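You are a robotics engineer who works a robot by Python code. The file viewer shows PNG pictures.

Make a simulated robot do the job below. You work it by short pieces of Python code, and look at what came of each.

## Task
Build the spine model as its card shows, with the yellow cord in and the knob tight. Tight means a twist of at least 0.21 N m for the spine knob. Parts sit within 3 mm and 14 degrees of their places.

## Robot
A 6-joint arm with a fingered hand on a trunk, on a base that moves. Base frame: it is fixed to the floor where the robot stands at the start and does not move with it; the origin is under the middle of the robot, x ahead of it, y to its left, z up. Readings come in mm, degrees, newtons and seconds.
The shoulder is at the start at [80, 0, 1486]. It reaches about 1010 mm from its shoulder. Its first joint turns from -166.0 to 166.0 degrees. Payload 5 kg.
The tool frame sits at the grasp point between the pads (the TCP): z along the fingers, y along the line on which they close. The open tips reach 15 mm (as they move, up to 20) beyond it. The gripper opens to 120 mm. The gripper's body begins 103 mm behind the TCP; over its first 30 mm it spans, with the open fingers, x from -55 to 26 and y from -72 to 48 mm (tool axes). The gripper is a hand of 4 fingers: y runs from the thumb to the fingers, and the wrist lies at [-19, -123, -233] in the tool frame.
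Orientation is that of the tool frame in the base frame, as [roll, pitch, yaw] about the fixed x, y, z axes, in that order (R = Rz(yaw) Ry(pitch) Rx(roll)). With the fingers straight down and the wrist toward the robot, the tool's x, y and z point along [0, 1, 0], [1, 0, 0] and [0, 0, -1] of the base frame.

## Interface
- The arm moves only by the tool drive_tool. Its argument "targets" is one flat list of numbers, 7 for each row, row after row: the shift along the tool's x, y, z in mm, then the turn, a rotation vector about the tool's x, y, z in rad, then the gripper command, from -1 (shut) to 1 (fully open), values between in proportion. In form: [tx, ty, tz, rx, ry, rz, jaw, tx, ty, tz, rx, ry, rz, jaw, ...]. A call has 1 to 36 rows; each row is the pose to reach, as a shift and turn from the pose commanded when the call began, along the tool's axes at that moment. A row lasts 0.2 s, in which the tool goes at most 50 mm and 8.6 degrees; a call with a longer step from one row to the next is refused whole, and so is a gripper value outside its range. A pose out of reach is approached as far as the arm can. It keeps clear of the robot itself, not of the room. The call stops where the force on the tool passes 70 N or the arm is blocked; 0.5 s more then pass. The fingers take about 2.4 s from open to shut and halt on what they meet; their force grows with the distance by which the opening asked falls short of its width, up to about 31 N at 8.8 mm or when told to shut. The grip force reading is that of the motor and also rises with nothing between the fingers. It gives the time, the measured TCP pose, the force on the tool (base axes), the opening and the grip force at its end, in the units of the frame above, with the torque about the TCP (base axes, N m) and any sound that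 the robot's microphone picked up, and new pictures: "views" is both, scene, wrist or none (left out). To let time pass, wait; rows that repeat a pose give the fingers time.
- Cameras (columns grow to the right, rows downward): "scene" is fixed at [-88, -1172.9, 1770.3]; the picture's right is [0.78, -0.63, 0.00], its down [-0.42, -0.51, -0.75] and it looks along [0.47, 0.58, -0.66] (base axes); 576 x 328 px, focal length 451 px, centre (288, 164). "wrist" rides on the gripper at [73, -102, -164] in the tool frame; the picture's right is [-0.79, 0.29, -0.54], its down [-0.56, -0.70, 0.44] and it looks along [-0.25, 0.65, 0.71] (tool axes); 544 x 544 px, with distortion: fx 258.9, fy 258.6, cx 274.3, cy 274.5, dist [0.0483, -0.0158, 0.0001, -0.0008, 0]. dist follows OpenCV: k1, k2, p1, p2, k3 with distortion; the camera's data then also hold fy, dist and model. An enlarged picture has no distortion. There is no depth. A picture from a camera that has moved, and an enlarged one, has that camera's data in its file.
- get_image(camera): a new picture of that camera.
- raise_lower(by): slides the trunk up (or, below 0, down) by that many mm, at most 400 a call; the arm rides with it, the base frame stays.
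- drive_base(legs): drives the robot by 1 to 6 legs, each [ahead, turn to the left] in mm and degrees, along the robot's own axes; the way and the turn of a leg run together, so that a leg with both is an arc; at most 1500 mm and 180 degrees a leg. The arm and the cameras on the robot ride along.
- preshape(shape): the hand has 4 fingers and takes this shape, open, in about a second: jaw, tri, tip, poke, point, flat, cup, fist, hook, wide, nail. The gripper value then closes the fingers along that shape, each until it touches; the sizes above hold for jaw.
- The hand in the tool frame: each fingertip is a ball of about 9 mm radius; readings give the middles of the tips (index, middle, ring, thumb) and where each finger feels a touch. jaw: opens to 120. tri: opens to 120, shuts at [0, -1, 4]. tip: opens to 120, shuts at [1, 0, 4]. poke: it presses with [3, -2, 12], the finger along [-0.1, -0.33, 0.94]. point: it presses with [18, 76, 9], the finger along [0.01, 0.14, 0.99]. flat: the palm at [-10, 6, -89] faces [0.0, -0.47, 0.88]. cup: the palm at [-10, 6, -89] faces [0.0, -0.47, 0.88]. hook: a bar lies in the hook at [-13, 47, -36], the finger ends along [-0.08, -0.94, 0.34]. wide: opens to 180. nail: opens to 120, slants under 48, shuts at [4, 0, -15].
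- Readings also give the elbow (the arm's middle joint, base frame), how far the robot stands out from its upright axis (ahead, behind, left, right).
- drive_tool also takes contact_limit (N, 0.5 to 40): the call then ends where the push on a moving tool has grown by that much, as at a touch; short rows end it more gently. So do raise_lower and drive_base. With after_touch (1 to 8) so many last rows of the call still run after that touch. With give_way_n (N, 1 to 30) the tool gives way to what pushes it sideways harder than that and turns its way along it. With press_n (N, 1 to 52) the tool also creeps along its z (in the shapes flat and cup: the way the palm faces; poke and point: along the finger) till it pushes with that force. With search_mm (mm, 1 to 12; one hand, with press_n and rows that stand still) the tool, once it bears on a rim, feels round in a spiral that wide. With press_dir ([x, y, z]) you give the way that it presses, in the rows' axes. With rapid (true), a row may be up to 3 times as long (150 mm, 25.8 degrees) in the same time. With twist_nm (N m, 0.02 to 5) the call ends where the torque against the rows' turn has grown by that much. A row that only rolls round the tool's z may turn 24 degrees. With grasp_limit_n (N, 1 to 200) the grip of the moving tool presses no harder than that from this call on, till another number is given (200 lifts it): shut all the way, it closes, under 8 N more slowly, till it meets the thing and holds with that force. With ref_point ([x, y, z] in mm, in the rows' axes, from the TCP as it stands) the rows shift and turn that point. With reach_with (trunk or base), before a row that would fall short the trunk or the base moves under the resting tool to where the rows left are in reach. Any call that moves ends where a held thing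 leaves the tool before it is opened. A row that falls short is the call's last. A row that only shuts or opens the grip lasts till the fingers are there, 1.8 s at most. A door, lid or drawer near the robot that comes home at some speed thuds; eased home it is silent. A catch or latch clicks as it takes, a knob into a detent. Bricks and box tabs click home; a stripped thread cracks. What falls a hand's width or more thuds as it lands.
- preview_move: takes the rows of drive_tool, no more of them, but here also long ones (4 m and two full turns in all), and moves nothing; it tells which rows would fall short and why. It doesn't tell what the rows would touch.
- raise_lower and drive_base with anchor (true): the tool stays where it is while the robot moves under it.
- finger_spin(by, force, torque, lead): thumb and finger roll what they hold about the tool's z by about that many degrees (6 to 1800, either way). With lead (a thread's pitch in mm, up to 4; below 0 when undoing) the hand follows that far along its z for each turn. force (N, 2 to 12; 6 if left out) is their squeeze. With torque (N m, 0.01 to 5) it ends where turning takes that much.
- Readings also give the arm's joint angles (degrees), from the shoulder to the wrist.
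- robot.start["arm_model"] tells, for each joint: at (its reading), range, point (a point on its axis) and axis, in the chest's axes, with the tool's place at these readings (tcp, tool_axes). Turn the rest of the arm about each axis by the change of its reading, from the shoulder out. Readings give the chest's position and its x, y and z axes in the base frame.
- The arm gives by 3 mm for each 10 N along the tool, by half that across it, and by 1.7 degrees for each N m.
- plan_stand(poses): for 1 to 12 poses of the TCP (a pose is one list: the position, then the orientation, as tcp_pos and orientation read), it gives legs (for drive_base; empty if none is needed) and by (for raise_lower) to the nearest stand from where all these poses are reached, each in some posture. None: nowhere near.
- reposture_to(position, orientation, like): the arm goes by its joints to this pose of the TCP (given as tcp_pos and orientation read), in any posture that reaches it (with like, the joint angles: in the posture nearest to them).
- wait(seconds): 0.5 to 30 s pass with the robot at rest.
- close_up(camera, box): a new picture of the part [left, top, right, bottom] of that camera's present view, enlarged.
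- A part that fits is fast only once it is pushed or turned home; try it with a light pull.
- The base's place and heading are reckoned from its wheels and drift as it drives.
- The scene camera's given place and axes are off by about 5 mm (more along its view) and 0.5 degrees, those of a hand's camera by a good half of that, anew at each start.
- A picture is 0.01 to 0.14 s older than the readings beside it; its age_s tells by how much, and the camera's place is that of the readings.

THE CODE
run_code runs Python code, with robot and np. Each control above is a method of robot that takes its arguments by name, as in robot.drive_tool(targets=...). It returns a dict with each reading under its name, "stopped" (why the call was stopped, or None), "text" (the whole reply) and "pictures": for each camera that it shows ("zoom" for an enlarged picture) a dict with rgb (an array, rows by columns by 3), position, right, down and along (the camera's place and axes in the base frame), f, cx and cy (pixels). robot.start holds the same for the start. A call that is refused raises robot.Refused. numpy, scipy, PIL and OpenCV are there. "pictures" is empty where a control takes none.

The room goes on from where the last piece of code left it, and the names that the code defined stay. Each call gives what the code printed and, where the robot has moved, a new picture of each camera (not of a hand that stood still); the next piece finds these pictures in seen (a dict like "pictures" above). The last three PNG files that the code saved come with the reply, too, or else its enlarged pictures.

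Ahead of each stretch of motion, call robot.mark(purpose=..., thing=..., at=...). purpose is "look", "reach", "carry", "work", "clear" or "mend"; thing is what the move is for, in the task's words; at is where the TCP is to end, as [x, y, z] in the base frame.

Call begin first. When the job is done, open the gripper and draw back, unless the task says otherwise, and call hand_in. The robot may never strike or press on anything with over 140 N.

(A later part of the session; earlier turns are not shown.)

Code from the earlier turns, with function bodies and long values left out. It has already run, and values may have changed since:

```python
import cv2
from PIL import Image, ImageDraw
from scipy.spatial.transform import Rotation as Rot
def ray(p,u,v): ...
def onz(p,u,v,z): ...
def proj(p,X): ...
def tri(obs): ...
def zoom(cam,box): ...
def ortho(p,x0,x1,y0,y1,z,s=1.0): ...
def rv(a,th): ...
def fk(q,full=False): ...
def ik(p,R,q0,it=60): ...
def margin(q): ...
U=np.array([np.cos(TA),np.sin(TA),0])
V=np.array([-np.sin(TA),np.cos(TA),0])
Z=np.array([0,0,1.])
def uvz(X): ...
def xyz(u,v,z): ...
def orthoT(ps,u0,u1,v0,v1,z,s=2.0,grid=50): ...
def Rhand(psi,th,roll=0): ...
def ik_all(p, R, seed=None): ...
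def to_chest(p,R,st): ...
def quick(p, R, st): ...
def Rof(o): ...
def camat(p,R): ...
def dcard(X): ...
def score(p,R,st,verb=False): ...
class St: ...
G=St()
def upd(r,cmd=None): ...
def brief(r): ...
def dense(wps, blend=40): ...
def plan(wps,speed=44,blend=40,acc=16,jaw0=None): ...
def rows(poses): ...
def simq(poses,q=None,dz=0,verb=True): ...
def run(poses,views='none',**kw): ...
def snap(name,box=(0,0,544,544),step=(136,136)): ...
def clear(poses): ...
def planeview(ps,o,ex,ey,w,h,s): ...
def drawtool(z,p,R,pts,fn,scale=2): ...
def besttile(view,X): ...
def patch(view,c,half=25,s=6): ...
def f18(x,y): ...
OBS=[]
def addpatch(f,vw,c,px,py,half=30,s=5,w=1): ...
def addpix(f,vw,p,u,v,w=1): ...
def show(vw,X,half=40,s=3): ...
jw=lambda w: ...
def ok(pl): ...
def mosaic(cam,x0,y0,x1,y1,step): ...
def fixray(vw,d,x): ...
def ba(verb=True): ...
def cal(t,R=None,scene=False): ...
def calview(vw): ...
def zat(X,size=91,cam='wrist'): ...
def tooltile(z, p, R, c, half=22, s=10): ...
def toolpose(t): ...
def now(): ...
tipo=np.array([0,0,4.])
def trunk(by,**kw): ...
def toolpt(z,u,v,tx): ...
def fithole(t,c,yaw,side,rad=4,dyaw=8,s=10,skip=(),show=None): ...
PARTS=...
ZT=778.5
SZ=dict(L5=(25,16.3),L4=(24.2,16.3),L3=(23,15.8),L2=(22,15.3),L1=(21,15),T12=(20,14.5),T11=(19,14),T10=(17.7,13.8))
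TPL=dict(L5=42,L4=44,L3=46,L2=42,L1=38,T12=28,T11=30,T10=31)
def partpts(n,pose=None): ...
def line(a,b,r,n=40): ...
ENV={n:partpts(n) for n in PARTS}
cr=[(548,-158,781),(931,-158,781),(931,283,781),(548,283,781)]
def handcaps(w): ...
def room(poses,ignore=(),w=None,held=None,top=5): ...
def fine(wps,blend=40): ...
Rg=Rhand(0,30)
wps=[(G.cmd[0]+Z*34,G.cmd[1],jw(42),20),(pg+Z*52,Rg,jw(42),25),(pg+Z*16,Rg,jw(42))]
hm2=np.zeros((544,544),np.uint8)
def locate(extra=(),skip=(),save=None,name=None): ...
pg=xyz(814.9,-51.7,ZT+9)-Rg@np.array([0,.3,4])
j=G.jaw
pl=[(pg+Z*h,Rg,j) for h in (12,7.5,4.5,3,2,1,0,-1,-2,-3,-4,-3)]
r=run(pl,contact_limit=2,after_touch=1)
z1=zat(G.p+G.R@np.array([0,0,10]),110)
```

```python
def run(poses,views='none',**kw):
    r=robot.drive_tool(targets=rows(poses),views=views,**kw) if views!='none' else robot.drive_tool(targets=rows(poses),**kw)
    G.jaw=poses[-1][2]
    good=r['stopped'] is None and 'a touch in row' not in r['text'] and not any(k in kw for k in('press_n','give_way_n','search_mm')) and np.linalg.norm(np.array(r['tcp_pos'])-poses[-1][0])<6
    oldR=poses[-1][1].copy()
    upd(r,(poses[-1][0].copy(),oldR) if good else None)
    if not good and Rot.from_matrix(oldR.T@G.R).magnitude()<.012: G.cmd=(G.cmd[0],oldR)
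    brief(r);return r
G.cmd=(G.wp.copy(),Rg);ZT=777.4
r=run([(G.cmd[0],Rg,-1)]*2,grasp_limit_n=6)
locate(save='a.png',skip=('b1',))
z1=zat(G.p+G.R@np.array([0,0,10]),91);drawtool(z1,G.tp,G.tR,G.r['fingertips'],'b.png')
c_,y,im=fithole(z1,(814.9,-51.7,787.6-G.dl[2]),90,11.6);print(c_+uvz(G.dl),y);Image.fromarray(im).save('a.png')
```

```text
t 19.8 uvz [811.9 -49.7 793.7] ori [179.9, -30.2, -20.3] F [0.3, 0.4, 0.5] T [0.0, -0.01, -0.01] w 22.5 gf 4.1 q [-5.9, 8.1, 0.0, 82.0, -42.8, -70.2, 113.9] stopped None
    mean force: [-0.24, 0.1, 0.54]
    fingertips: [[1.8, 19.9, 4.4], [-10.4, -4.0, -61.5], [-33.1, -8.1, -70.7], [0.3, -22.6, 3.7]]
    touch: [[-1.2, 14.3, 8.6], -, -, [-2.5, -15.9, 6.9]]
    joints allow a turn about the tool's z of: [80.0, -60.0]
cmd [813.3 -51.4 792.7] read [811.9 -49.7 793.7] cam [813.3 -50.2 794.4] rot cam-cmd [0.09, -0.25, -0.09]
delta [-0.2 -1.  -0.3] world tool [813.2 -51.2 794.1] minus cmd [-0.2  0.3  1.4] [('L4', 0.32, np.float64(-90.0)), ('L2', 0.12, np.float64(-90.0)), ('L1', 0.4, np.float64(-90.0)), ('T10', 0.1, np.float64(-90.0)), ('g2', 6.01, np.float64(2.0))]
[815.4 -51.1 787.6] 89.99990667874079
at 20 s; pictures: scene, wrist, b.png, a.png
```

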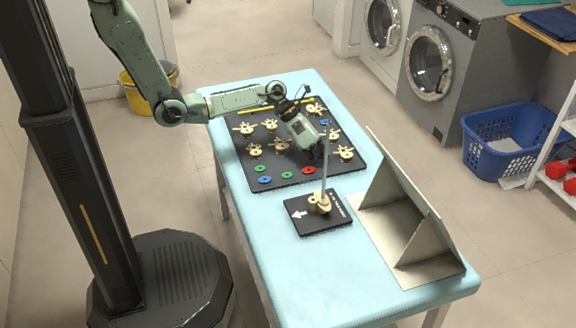

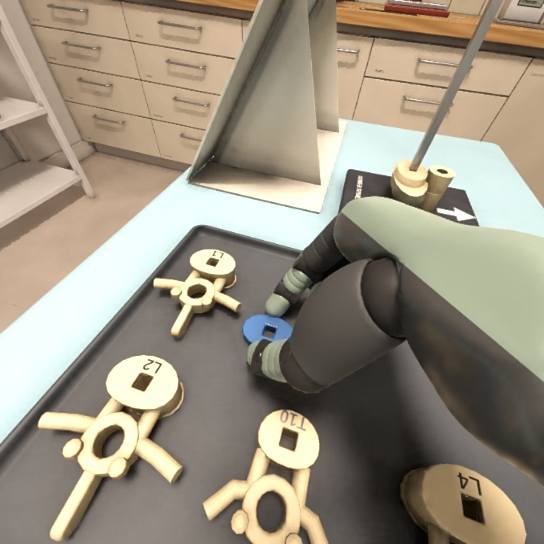

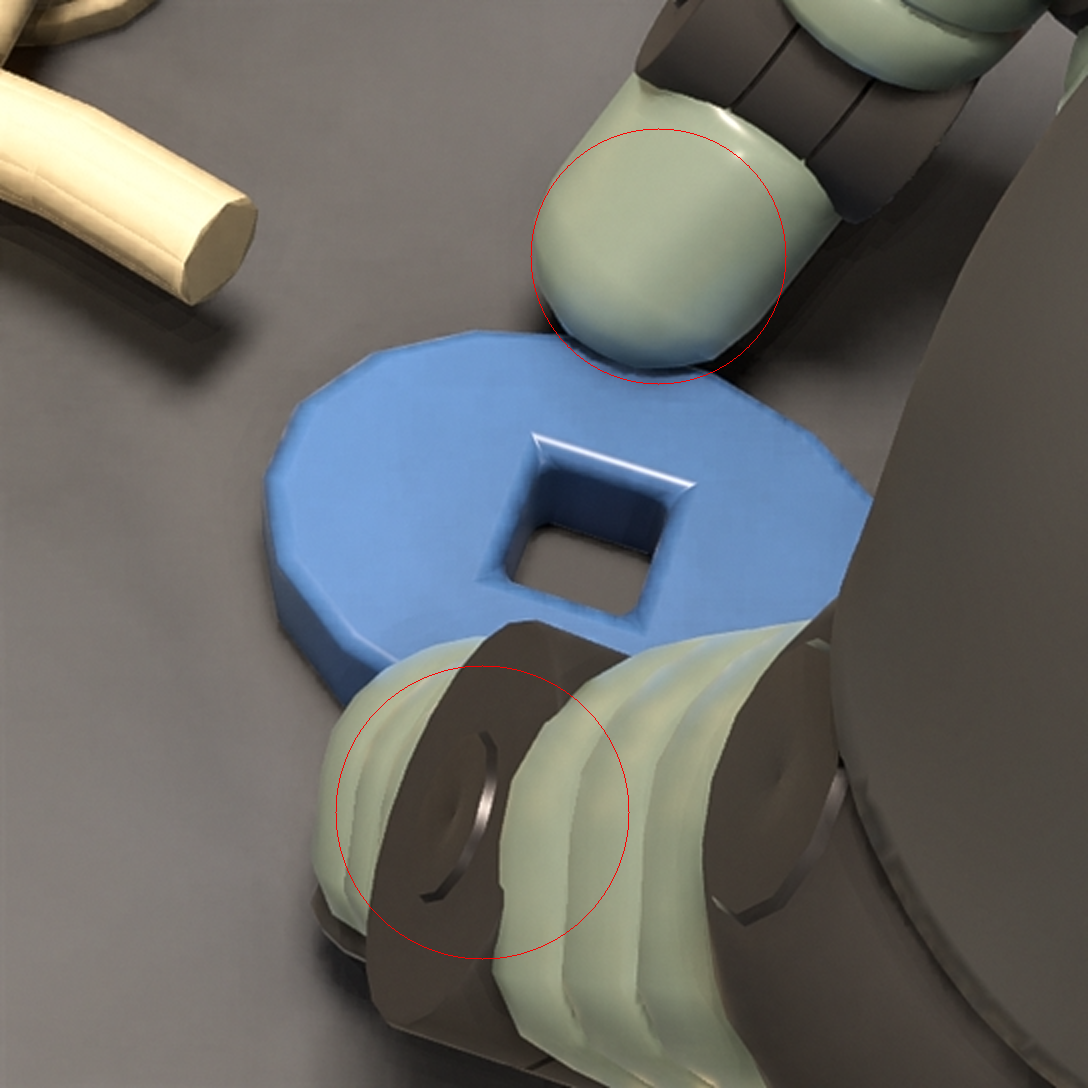

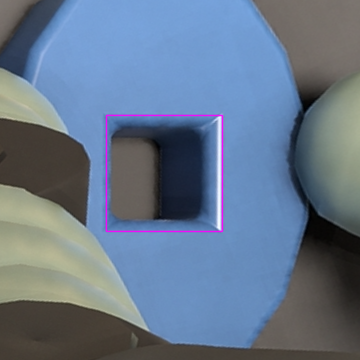

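```python
def angles():
    import re
    m=[l for l in G.r['text'].split('\n') if l.startswith('touch:')]
    if not m: print('no touch');return
    T=eval(m[0][6:].replace('[-,','[None,').replace(' -,',' None,').replace(' -,',' None,').replace(' -]',' None]'))
    for k,nm in((0,'index'),(3,'thumb')):
        if T[k] is None: print(nm,'no touch');continue
        d=G.R@(np.array(T[k])-G.r['fingertips'][k]);h=G.R@np.array(T[k])
        print(nm,'normal down deg',round(np.degrees(np.arcsin(-d[2]/np.linalg.norm(d))),1),'len',round(np.linalg.norm(d),1),'contact rel tcp',uvz(h))
    return T
angles()
DOWN=lambda:[float(x) for x in G.cmd[1].T@(-Z)]
robot.mark(purpose='mend',thing='blue disc',at=list(G.wp-Z*2))
p0=G.cmd[0]
r=run([(p0,Rg,jw(35)),(p0-Z*1.2,Rg,jw(35))])
r=run([(G.cmd[0],Rg,jw(35))]*4+[(G.cmd[0],Rg,-1)]*2,grasp_limit_n=6,press_n=2,press_dir=DOWN())
angles()
locate(skip=('b1','g2'))
z1=zat(G.p+G.R@np.array([0,0,10]),91);drawtool(z1,G.tp,G.tR,G.r['fingertips'],'b.png')
c_,y,im=fithole(z1,(814.9,-51.7,787.6-G.dl[2]),90,11.6);print(c_+uvz(G.dl),y)
```

```text
index normal down deg 42.5 len 7.6 contact rel tcp [  3.3 -14.3  -8. ]
thumb normal down deg 31.7 len 7.9 contact rel tcp [ 1.3 15.9 -7.2]
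t 21.4 uvz [813.  -48.7 792.1] ori [179.9, -30.2, -20.3] F [-0.7, -0.4, 1.7] T [0.06, -0.02, -0.02] w 32.6 gf 0.1 q [-6.1, 8.2, 0.0, 81.7, -42.8, -70.2, 114.1] stopped None
    fingertips: [[0.9, 26.9, 5.3], [-10.8, -5.2, -56.4], [-33.1, -8.0, -66.1], [0.3, -28.1, 4.2]]
    touch: [-, -, -, [-6.8, -30.1, 15.0]]
    joints allow a turn about the tool's z of: [80.0, -60.0]
t 23.5 uvz [811.9 -49.2 792.7] ori [-180.0, -30.2, -20.3] F [0.5, 0.6, 2.0] T [0.06, -0.02, 0.03] w 28.5 gf 6.1 q [-6.1, 8.1, 0.0, 81.6, -42.8, -70.1, 114.2] stopped None
    mean force: [0.17, 0.71, 1.98]
    fingertips: [[0.6, 20.5, 3.4], [-11.7, -6.1, -60.1], [-33.6, -8.3, -70.1], [1.1, -23.9, 3.1]]
    touch: [[-0.3, 15.1, 6.2], -, -, [-1.8, -17.6, 7.7]]
    joints allow a turn about the tool's z of: [80.0, -60.0]
index normal down deg 27.9 len 6.1 contact rel tcp [  2.9 -15.1  -5.5]
thumb normal down deg 40.8 len 8.3 contact rel tcp [ 2.3 17.6 -7.6]
cmd [811.9 -49.2 792.7] read [811.9 -49.2 792.7] cam [813.2 -50.4 791.3] rot cam-cmd [0.1, -0.28, -0.0]
delta [0.2 0.4 0.9] world tool [813.5 -50.  792.2] minus cmd [ 1.6 -0.8 -0.5] [('L4', 0.41, np.float64(-90.0)), ('L2', 0.03, np.float64(-90.0)), ('L1', 0.47, np.float64(-90.0)), ('T10', 0.03, np.float64(-90.0))]
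[815.3 -49.9 787.6] 89.71442299637692
at 24 s; pictures: scene, wrist, b.png
```

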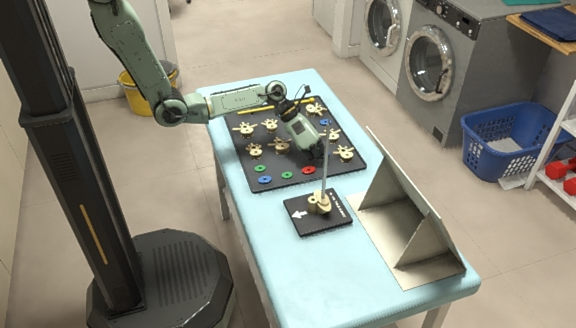

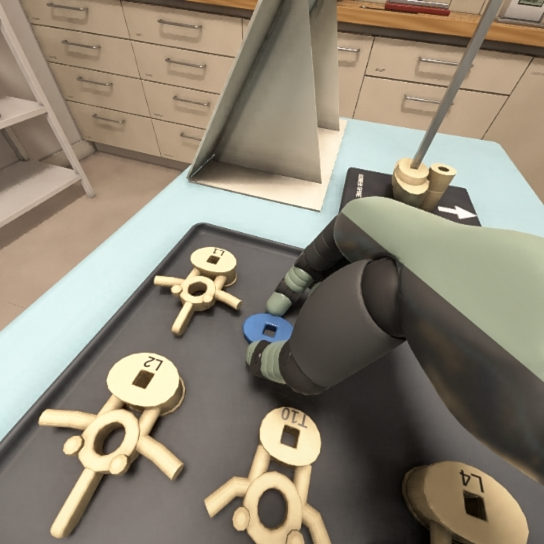

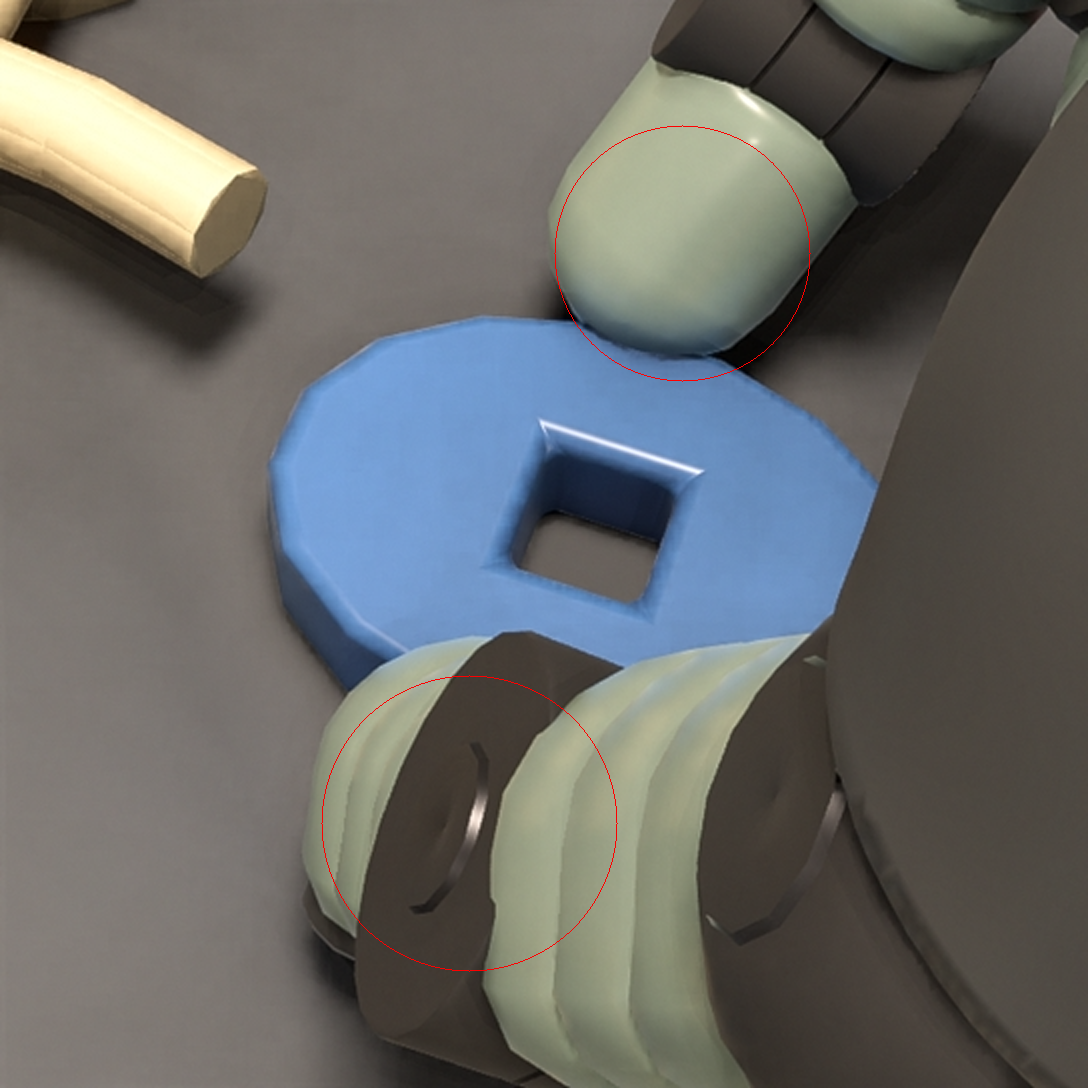

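```python
def intool(z):
    z=dict(z);z['position']=G.tR.T@(z['position']-G.tp)
    for k in('right','down','along'): z[k]=G.tR.T@z[k]
    return z
def Rpart(a):
    A=np.radians(a);ea=np.cos(A)*U+np.sin(A)*V;return np.stack([ea,np.cross(Z,ea),Z],1)
G.ref=dict(z=intool(z1),p=G.tR.T@(xyz(*c_)-G.tp),R=G.tR.T@Rpart(y-180))
print(G.ref['p'])
G.cmd=(G.wp.copy(),G.cmd[1])
del ENV['b1']
robot.mark(purpose='carry',thing='blue disc',at=list(xyz(715,-287,852)))
trunk(64);angles();now()
z2=intool(zat(G.tp+G.tR@G.ref['p']))
def partview(z,p,R,half=28,s=12): return planeview([z],p+R@np.array([half,half,0.]),-R[:,1],-R[:,0],2*half,2*half,s)
Image.fromarray(np.hstack([partview(z,G.ref['p'],G.ref['R']) for z in(G.ref['z'],z2)])).save('a.png')
```

```text
[-0.7 -0.1  4.9]
t 24.9 uvz [811.5 -48.5 855.1] ori [179.9, -30.1, -20.3] F [-0.6, 0.3, 0.8] T [0.0, 0.01, 0.01] w 28.4 gf 5.9 q [-6.1, 8.1, 0.0, 81.7, -42.9, -70.2, 114.2] stopped None
    fingertips: [[0.6, 20.5, 3.4], [-11.3, -4.0, -69.1], [-33.0, -4.7, -78.2], [-0.4, -24.2, 3.2]]
    touch: [[-0.9, 16.0, 6.2], -, -, [-1.3, -15.6, 6.2]]
chest [ 165.9   29.8 1484.1]
index normal down deg 35.3 len 5.5 contact rel tcp [  2.3 -16.   -5.8]
thumb normal down deg 19.4 len 9.2 contact rel tcp [ 2.  15.6 -6. ]
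cmd [813.5 -50.  855. ] read [811.5 -48.5 855.1] cam [812.5 -49.2 855.4] rot cam-cmd [0.06, -0.13, -0.15]
at 25 s; pictures: scene, wrist, a.png
```

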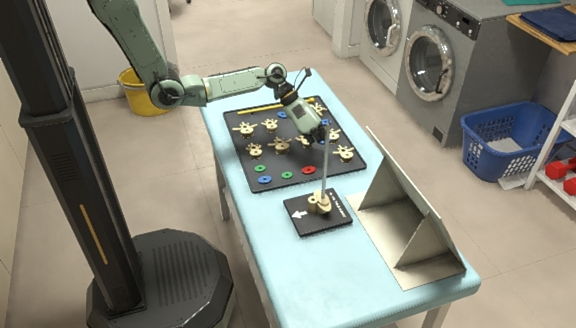

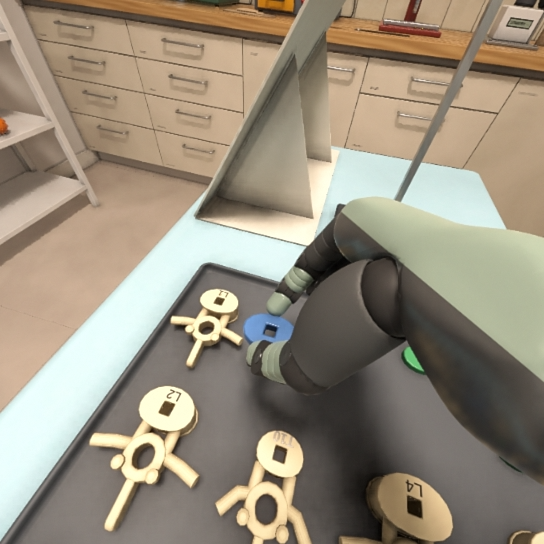

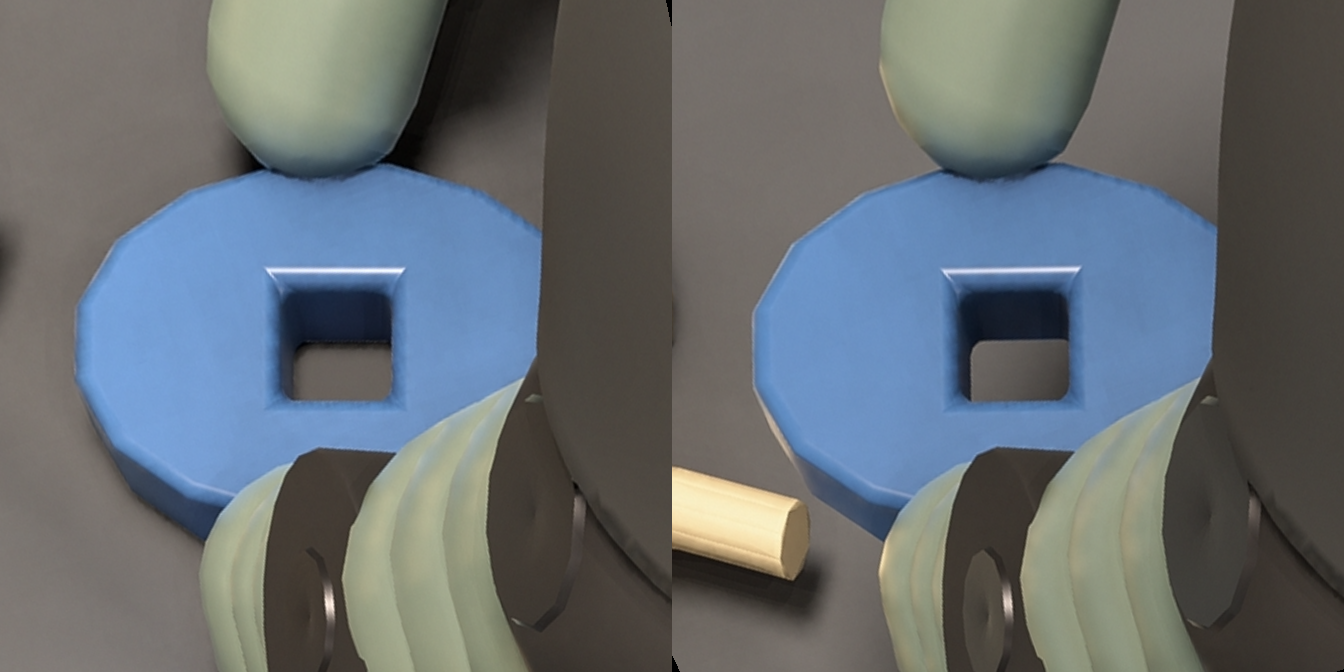

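```python
G.hp=G.ref['p']+G.ref['R']@np.array([0,-.3,0]);G.hR=G.ref['R']
RODc=np.array([714.8,-287.0]);ZROD=1113.3
def toolfor(u,v,z,yaw=0):
    R=Rpart(yaw)@G.hR.T;return xyz(u,v,z)-R@G.hp,R
def heldpts(n):
    P=partpts(n,(0,0,0,0));X=np.c_[P[:,:3]@U,P[:,:3]@V,P[:,2]];return np.c_[G.hp+X@G.hR.T,P[:,3]][::2]
p1,R1=toolfor(RODc[0]-30,RODc[1]-14,ZROD+10.3+12)
print(uvz(p1),np.round(uvz(R1[:,0]),2))
wps=[(xyz(790,-70,960),Rhand(10,30),-1,80),(xyz(690,-190,1140),Rhand(60,30),-1,80),(p1-U*25+Z*8+V*15,Rhand(85,30),-1,20),(p1,R1,-1)]
pl=plan(wps);Q=simq(pl);room(fine(wps)[::2],w=29,held=heldpts('b1'))
low=toolfor(*RODc,848)
if ok(pl+[(low[0],low[1],-1)]):
    r=run(pl);angles();now()
    z1=zat(xyz(*RODc,ZROD)*.5+G.tp*.5,110);Image.fromarray(cv2.resize(z1['rgb'],None,fx=2,fy=2,interpolation=cv2.INTER_CUBIC)).save('b.png')
    z2=intool(zat(G.tp+G.tR@G.ref['p']))
    Image.fromarray(np.hstack([partview(z,G.ref['p'],G.ref['R']) for z in(G.ref['z'],z2)])).save('a.png')
    z3=zat(xyz(*RODc,ZROD),96,'scene');Image.fromarray(cv2.resize(z3['rgb'],None,fx=2,fy=2,interpolation=cv2.INTER_CUBIC)).save('c.png')
```

```text
[ 684.9 -302.6 1140.2] [-0.   0.9  0.5]
rows 15 ikerr 0.0001 maxstep 14.4 min [  -5.1   -0.5    0.    85.6  -41.5 -113.6  -19.3] max [ 56.5  34.6   0.  127.2  52.  -70.8 110.1] end [  55.7   34.6    0.    90.    51.8 -113.   -19.3]
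room [('rod', (17.8, 'index', 46)), ('L1', (52.0, 'held', 0)), ('T10', (61.4, 'thumb', 0)), ('L2', (70.5, 'thumb', 0)), ('red', (76.8, 'ring', 0))]
t 28.0 uvz [ 664.5 -258.7 1148.3] ori [179.5, -30.0, 59.4] F [0.2, 0.0, 0.4] T [-0.06, 0.04, -0.02] w 12.2 gf 0.0 q [55.5, 25.8, 0.0, 107.6, 50.0, -111.5, -6.3] stopped stopped in row 14: the held thing left the tool; the commanded pose is now the measured one
    fingertips: [[2.0, 16.1, 4.9], [-12.1, -4.5, -56.2], [-34.1, -8.9, -65.9], [-0.3, -16.8, 4.0]]
    joints allow a turn about the tool's z of: [20.0, -30.0]
    heard: thud, thud
    stopped in row 14: the held thing left the tool; the commanded pose is now the measured one
no touch
cmd [ 664.5 -258.7 1148.3] read [ 664.5 -258.7 1148.3] cam [ 665.5 -261.8 1151.7] rot cam-cmd [0.07, 0.01, -0.27]
at 29 s; pictures: scene, wrist, b.png, a.png, c.png
```

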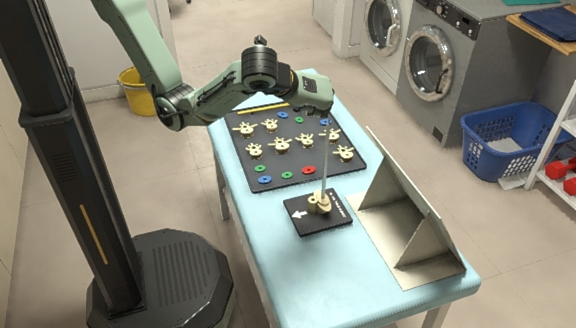

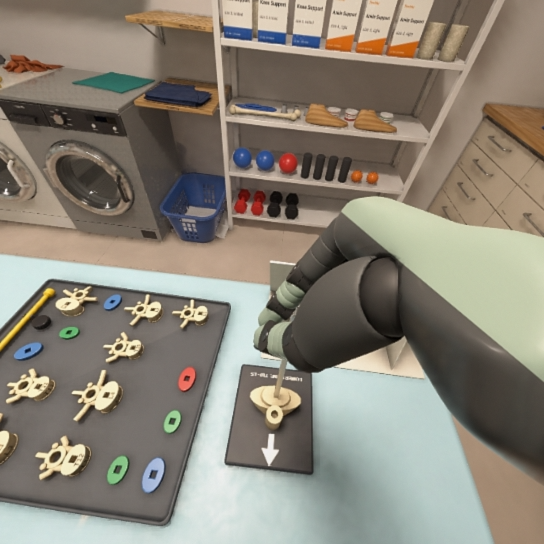

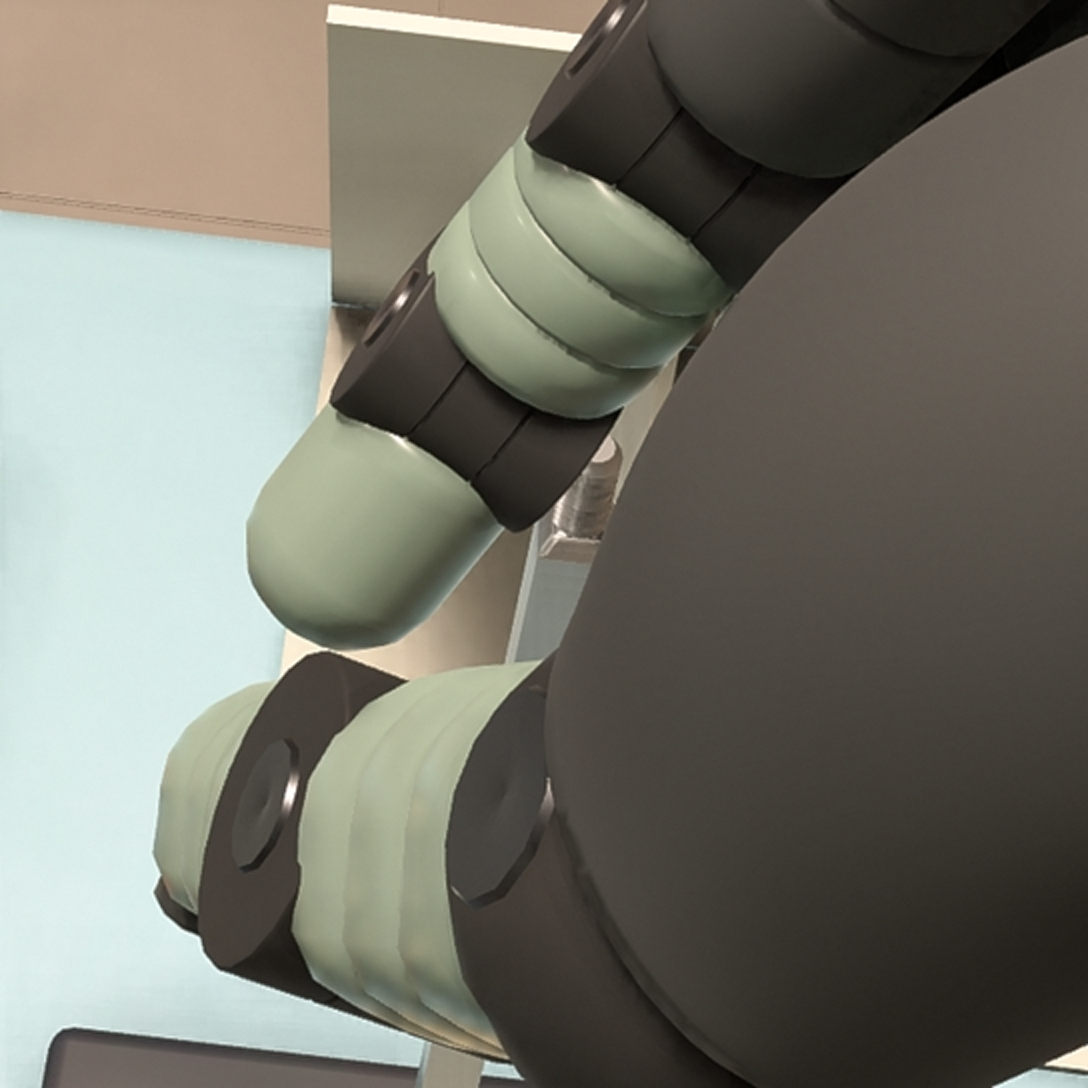

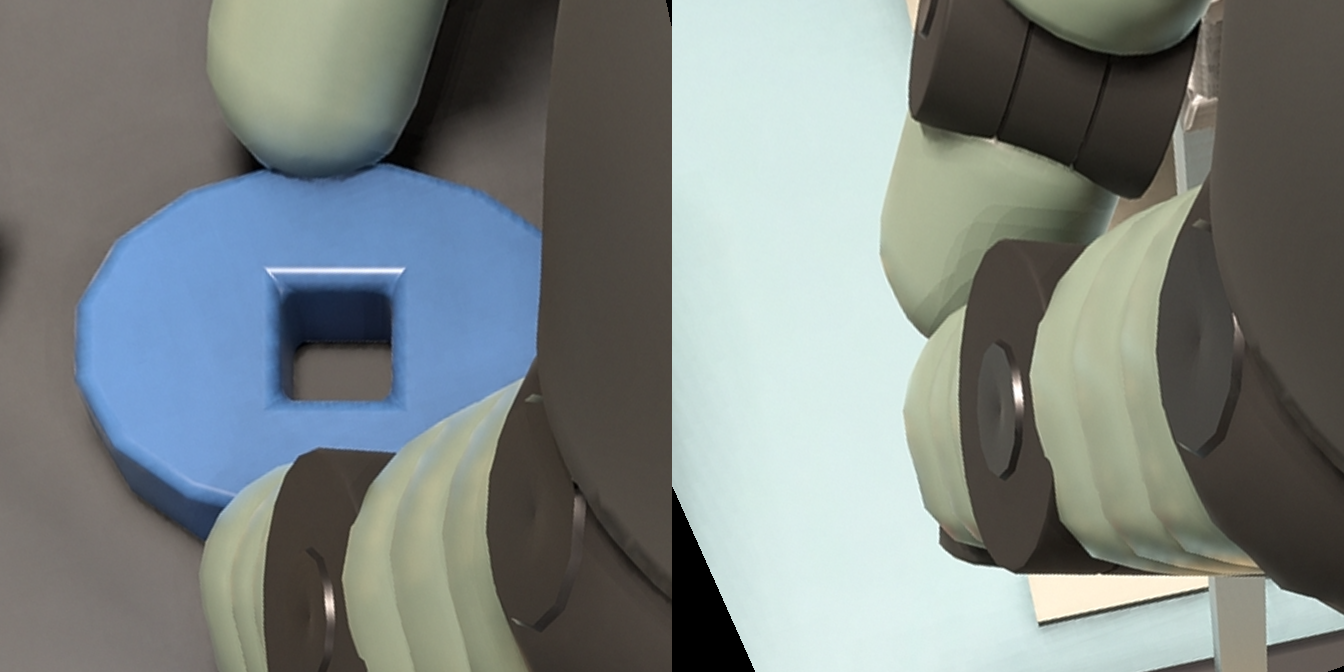

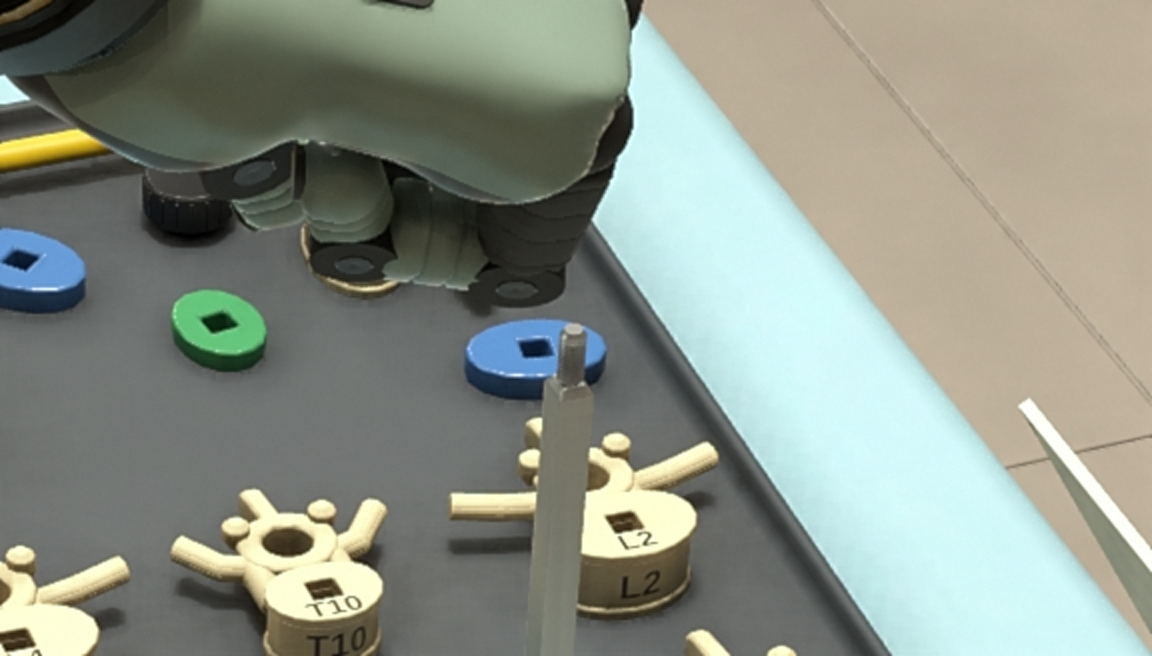

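```python
Snow=robot.get_image(camera='scene')['pictures']['scene'];Wn=robot.get_image(camera='wrist')['pictures']['wrist']
T=mosaic('scene',0,0,576,328,(144,82))
big=np.vstack([np.hstack([t['rgb'] for t in T[i*4:i*4+4]]) for i in range(4)])
Image.fromarray(big).save('a.png')
T2=mosaic('wrist',0,0,544,544,(182,182))
Image.fromarray(np.vstack([np.hstack([t['rgb'] for t in T2[i*3:i*3+3]]) for i in range(3)])).save('b.png')
```

```text
at 29 s; pictures: b.png
```

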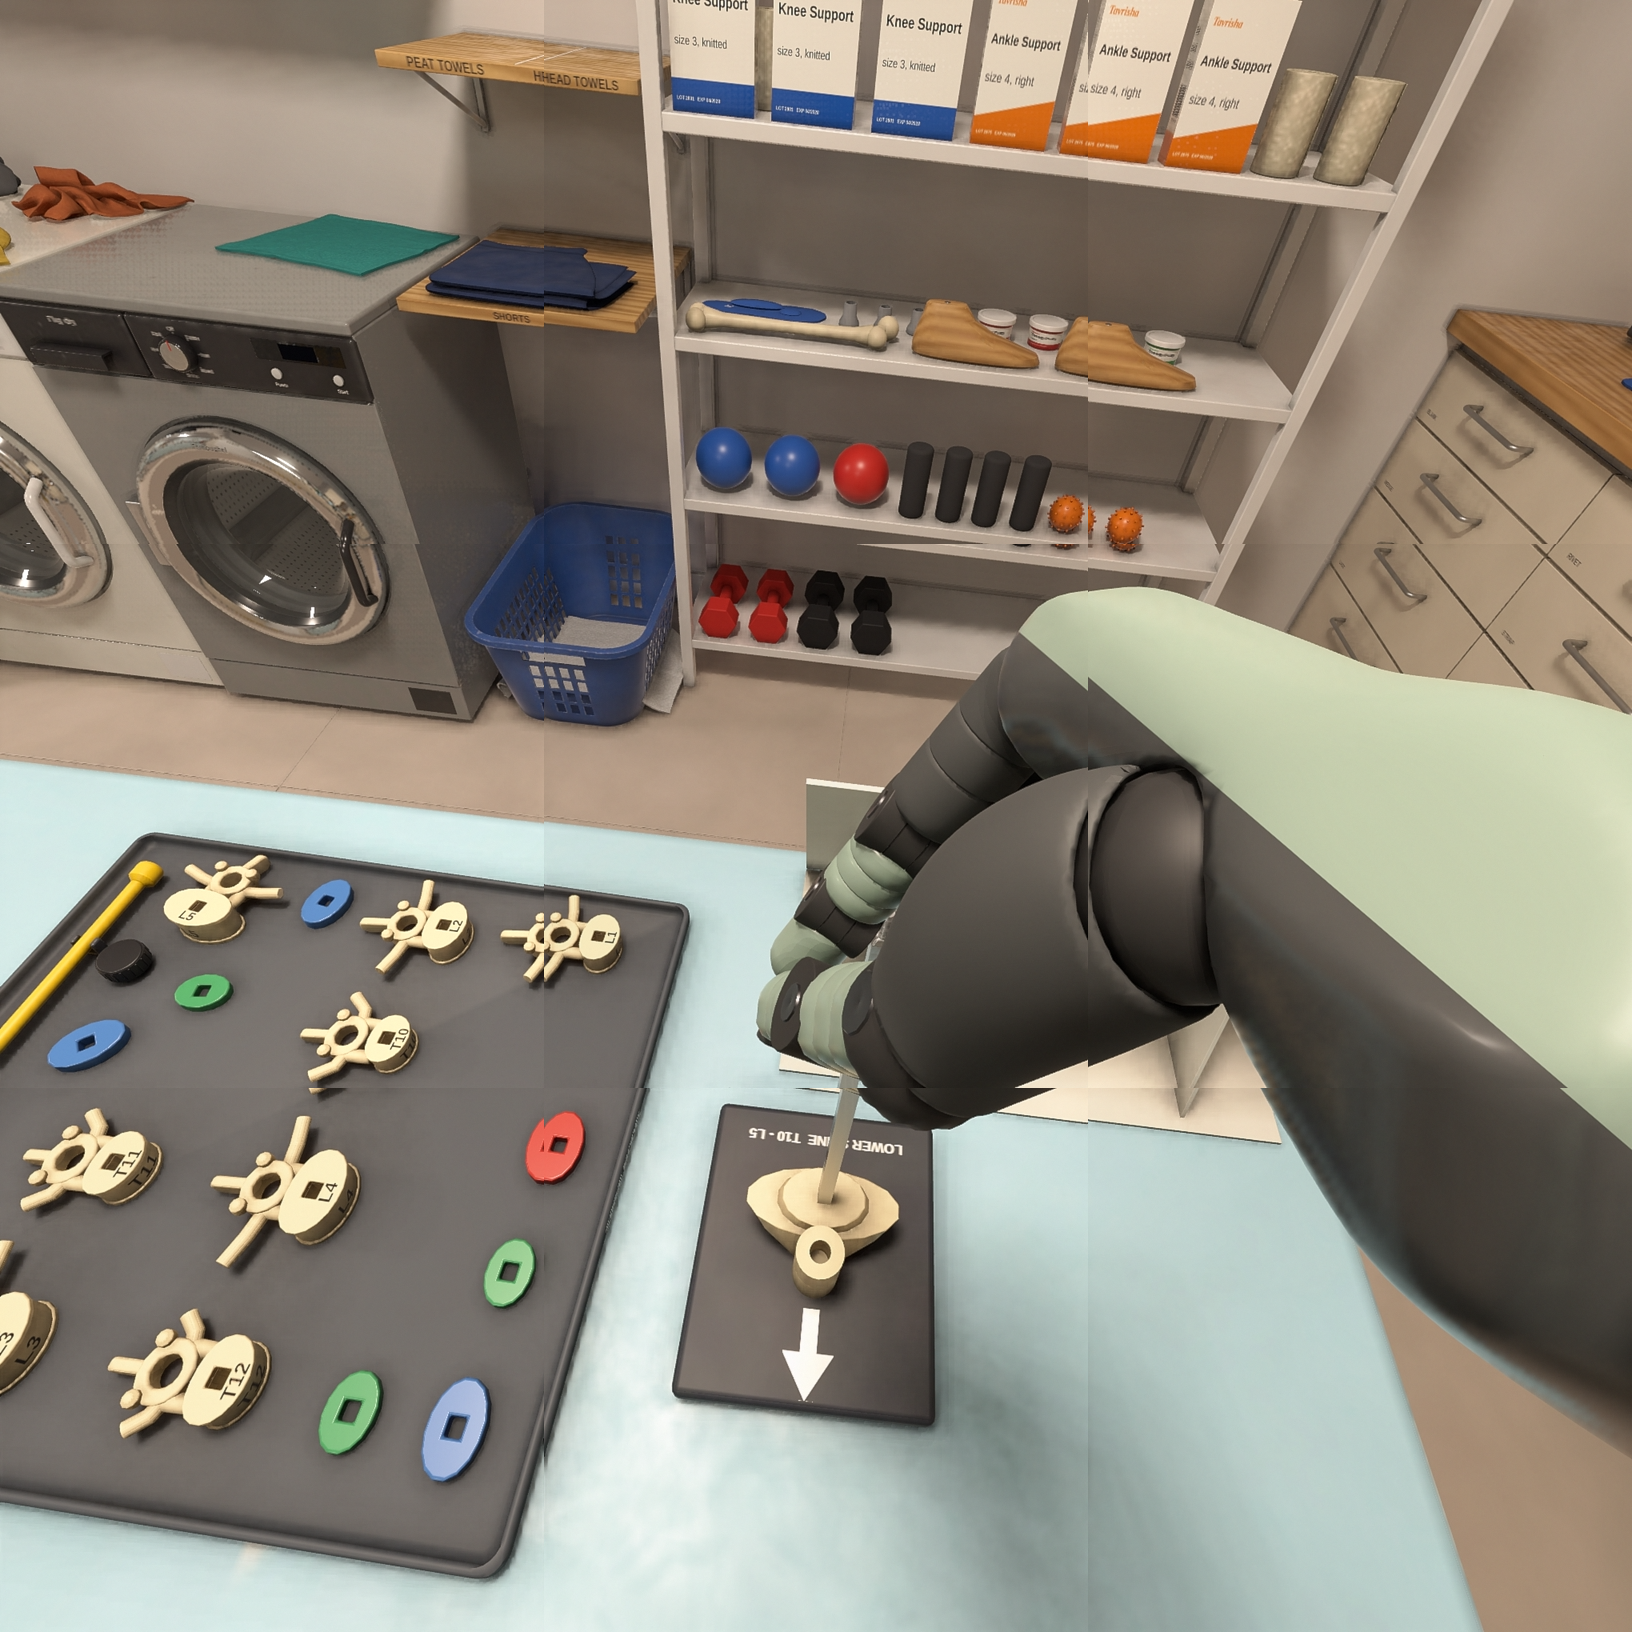

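```python
Image.fromarray(big).resize((1728,984),Image.LANCZOS).save('a.png')
hsv=cv2.cvtColor(big,cv2.COLOR_RGB2HSV);m=((hsv[...,0]>100)&(hsv[...,0]<115)&(hsv[...,1]>90)).astype(np.uint8)
n,l,s,c_=cv2.connectedComponentsWithStats(m);print([(tuple((c_[i]/4).round().tolist()),int(s[i,4])) for i in range(1,n) if s[i,4]>15])
print(G.r['text'])
```

```text
[((562.0, 8.0), 55), ((557.0, 9.0), 50), ((550.0, 24.0), 12586), ((562.0, 17.0), 19), ((465.0, 18.0), 22), ((468.0, 21.0), 43), ((507.0, 132.0), 59350), ((283.0, 115.0), 945), ((324.0, 122.0), 666), ((330.0, 122.0), 88), ((564.0, 137.0), 2505), ((471.0, 142.0), 27), ((474.0, 144.0), 20), ((551.0, 153.0), 307), ((531.0, 154.0), 20), ((547.0, 160.0), 70), ((528.0, 160.0), 17), ((532.0, 166.0), 47), ((526.0, 169.0), 79), ((523.0, 168.0), 20), ((520.0, 172.0), 31), ((265.0, 180.0), 1448)]
time_s: 28.0
tcp_pos: [533.5, -473.2, 1148.3]
orientation: [179.5, -30.0, 59.4]
contact_force: [0.2, 0.0, 0.4]
ft_torque: [-0.06, 0.04, -0.02]
width: 12.2
gripper_force: 0.0
shape: tip
fingertips: [[2.0, 16.1, 4.9], [-12.1, -4.5, -56.2], [-34.1, -8.9, -65.9], [-0.3, -16.8, 4.0]]
joint angles: [55.5, 25.8, 0.0, 107.6, 50.0, -111.5, -6.3]
elbow: [291.2, -265.7, 1138.2]
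joints allow a turn about the tool's z of: [20.0, -30.0]
trunk travel left (down, up): [-763.0, 77.0]
robot x, y, heading: [162.4, -34.7, -21.0]
stands out: [547.0, 296.0, 338.0, 460.0]
chest position: [165.4, -26.3, 1485.2]
chest axes: [[0.9368, -0.3498, 0.0007], [0.3498, 0.9368, -0.0028], [0.0003, 0.0029, 1.0]]
heard: thud, thud
stopped in row 14: the held thing left the tool; the commanded pose is now the measured one
at 29 s; pictures: a.png
```

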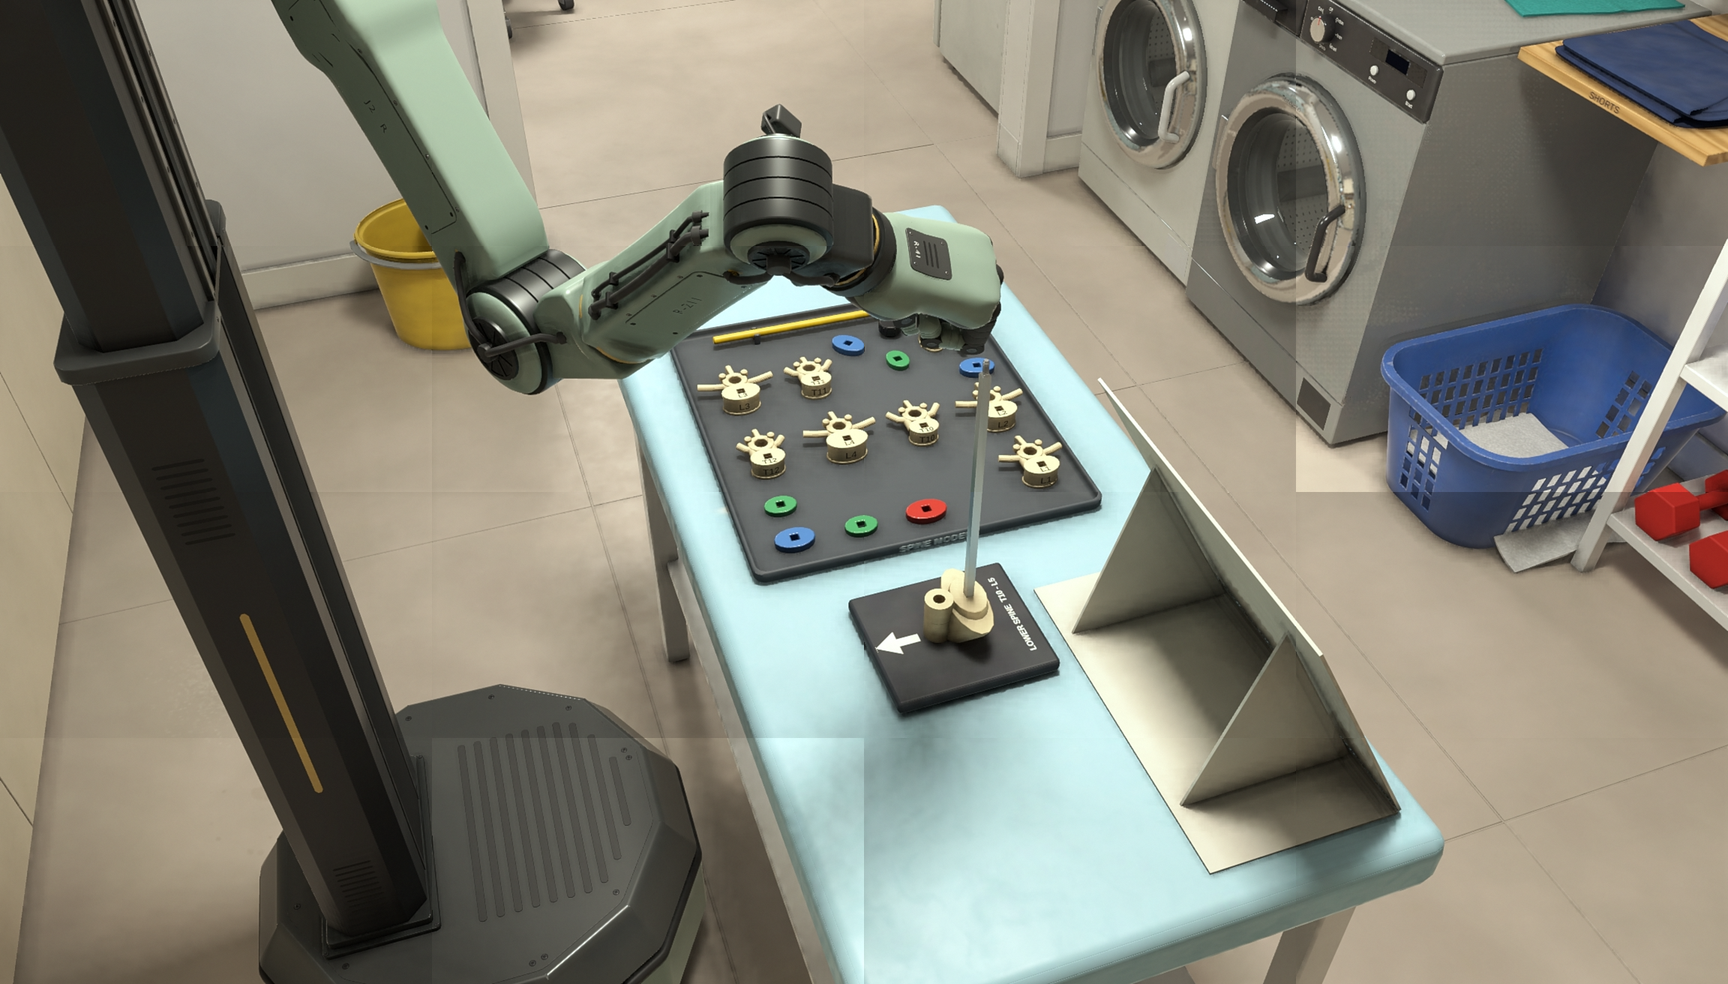

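```python
G.cmd=(G.tp.copy(),G.tR.copy());G.jaw=-1
wps=[(xyz(640,-170,1110),Rhand(50,30),jw(20),80),(xyz(620,-90,930),Rhand(0,30),jw(40))]
pl=plan(wps);Q=simq(pl);room(fine(wps)[::2])
if ok(pl):
    robot.mark(purpose='mend',thing='fallen blue disc',at=list(wps[-1][0]))
    r=run(pl)
    T2=mosaic('wrist',0,0,544,544,(182,182))
    Image.fromarray(np.vstack([np.hstack([t['rgb'] for t in T2[i*3:i*3+3]]) for i in range(3)])).save('b.png')
```

```text
rows 13 ikerr 0.0001 maxstep 15.6 min [  -0.5  -20.3    0.   110.4  -38.3 -110.4   -4. ] max [ 55.2  23.8   0.  136.8  48.7 -69.2 101.2] end [ -0.5 -19.3   0.  121.4 -38.3 -76.  101.2]
room [('rod', (43.2, 'middle', 3)), ('b0', (129.9, 'index', 38)), ('g0', (132.6, 'thumb', 38)), ('g1', (133.8, 'index', 38)), ('T12', (134.7, 'thumb', 38))]
would fall short: row 9, 10, 11, 12, 13 (row 9: the arm would meet the robot's body; short by 18.0 mm and 4.0 degrees; the last pose is in reach with the trunk moved by -100.0 mm; with reach_with the robot looks for a place from which the rows are in reach)
fingertips at the last pose, as now bent (base frame): [[552.0, -307.0, 924.0], [515.0, -283.0, 970.0], [494.0, -271.0, 968.0], [554.0, -292.0, 925.0]]
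at 29 s; pictures: scene, wrist
```

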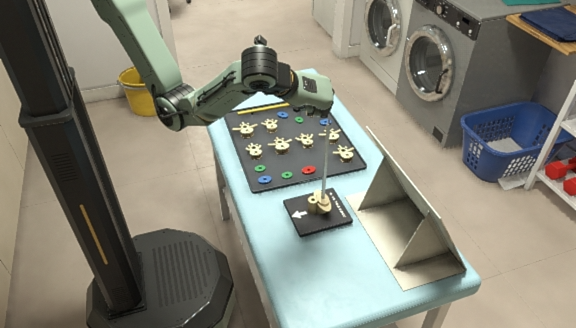

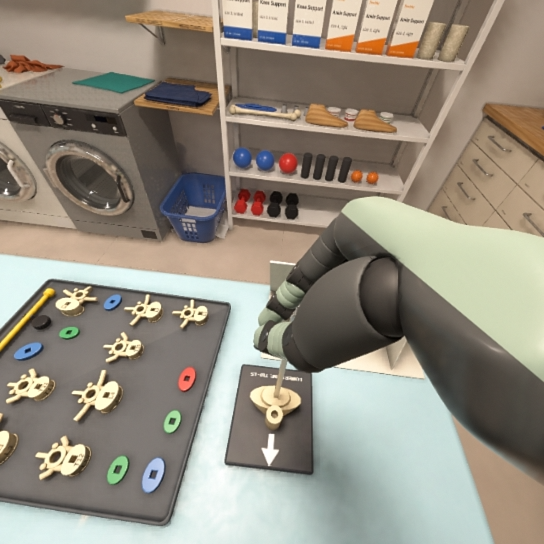

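```python
wps=[(xyz(670,-170,1100),Rhand(55,30),jw(20),80),(xyz(720,-90,920),Rhand(10,30),jw(40))]
pl=plan(wps);Q=simq(pl);room(fine(wps)[::2])
def bigwrist(fn):
    T2=mosaic('wrist',0,0,544,544,(182,182))
    Image.fromarray(np.vstack([np.hstack([t['rgb'] for t in T2[i*3:i*3+3]]) for i in range(3)])).resize((1400,1400),Image.LANCZOS).save(fn);return T2
if ok(pl):
    robot.mark(purpose='mend',thing='fallen blue disc',at=list(wps[-1][0]))
    r=run(pl);T2=bigwrist('b.png')
```

```text
rows 11 ikerr 0.0 maxstep 16.1 min [   4.    -9.3    0.   110.1  -31.4 -110.    -3.9] max [ 54.8  23.5   0.  128.8  48.3 -66.4  88.9] end [  4.   -7.7   0.  110.1 -31.4 -68.1  88.9]
room [('rod', (31.1, 'ring', 5)), ('red', (119.3, 'index', 33)), ('L4', (122.5, 'thumb', 33)), ('rim', (128.3, 'index', 33)), ('g1', (129.1, 'index', 33))]
t 31.5 uvz [717.1 -92.6 917.1] ori [179.9, -29.8, -10.4] F [0.8, -0.4, -0.5] T [-0.01, 0.03, -0.01] w 16.7 gf 0.0 q [3.7, -8.1, 0.0, 110.3, -32.0, -68.3, 89.3] stopped None
    fingertips: [[1.4, 20.3, 5.8], [-10.8, -3.8, -54.9], [-34.1, -8.9, -65.9], [0.3, -21.1, 2.5]]
    joints allow a turn about the tool's z of: [80.0, -40.0]
at 32 s; pictures: scene, wrist, b.png
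```

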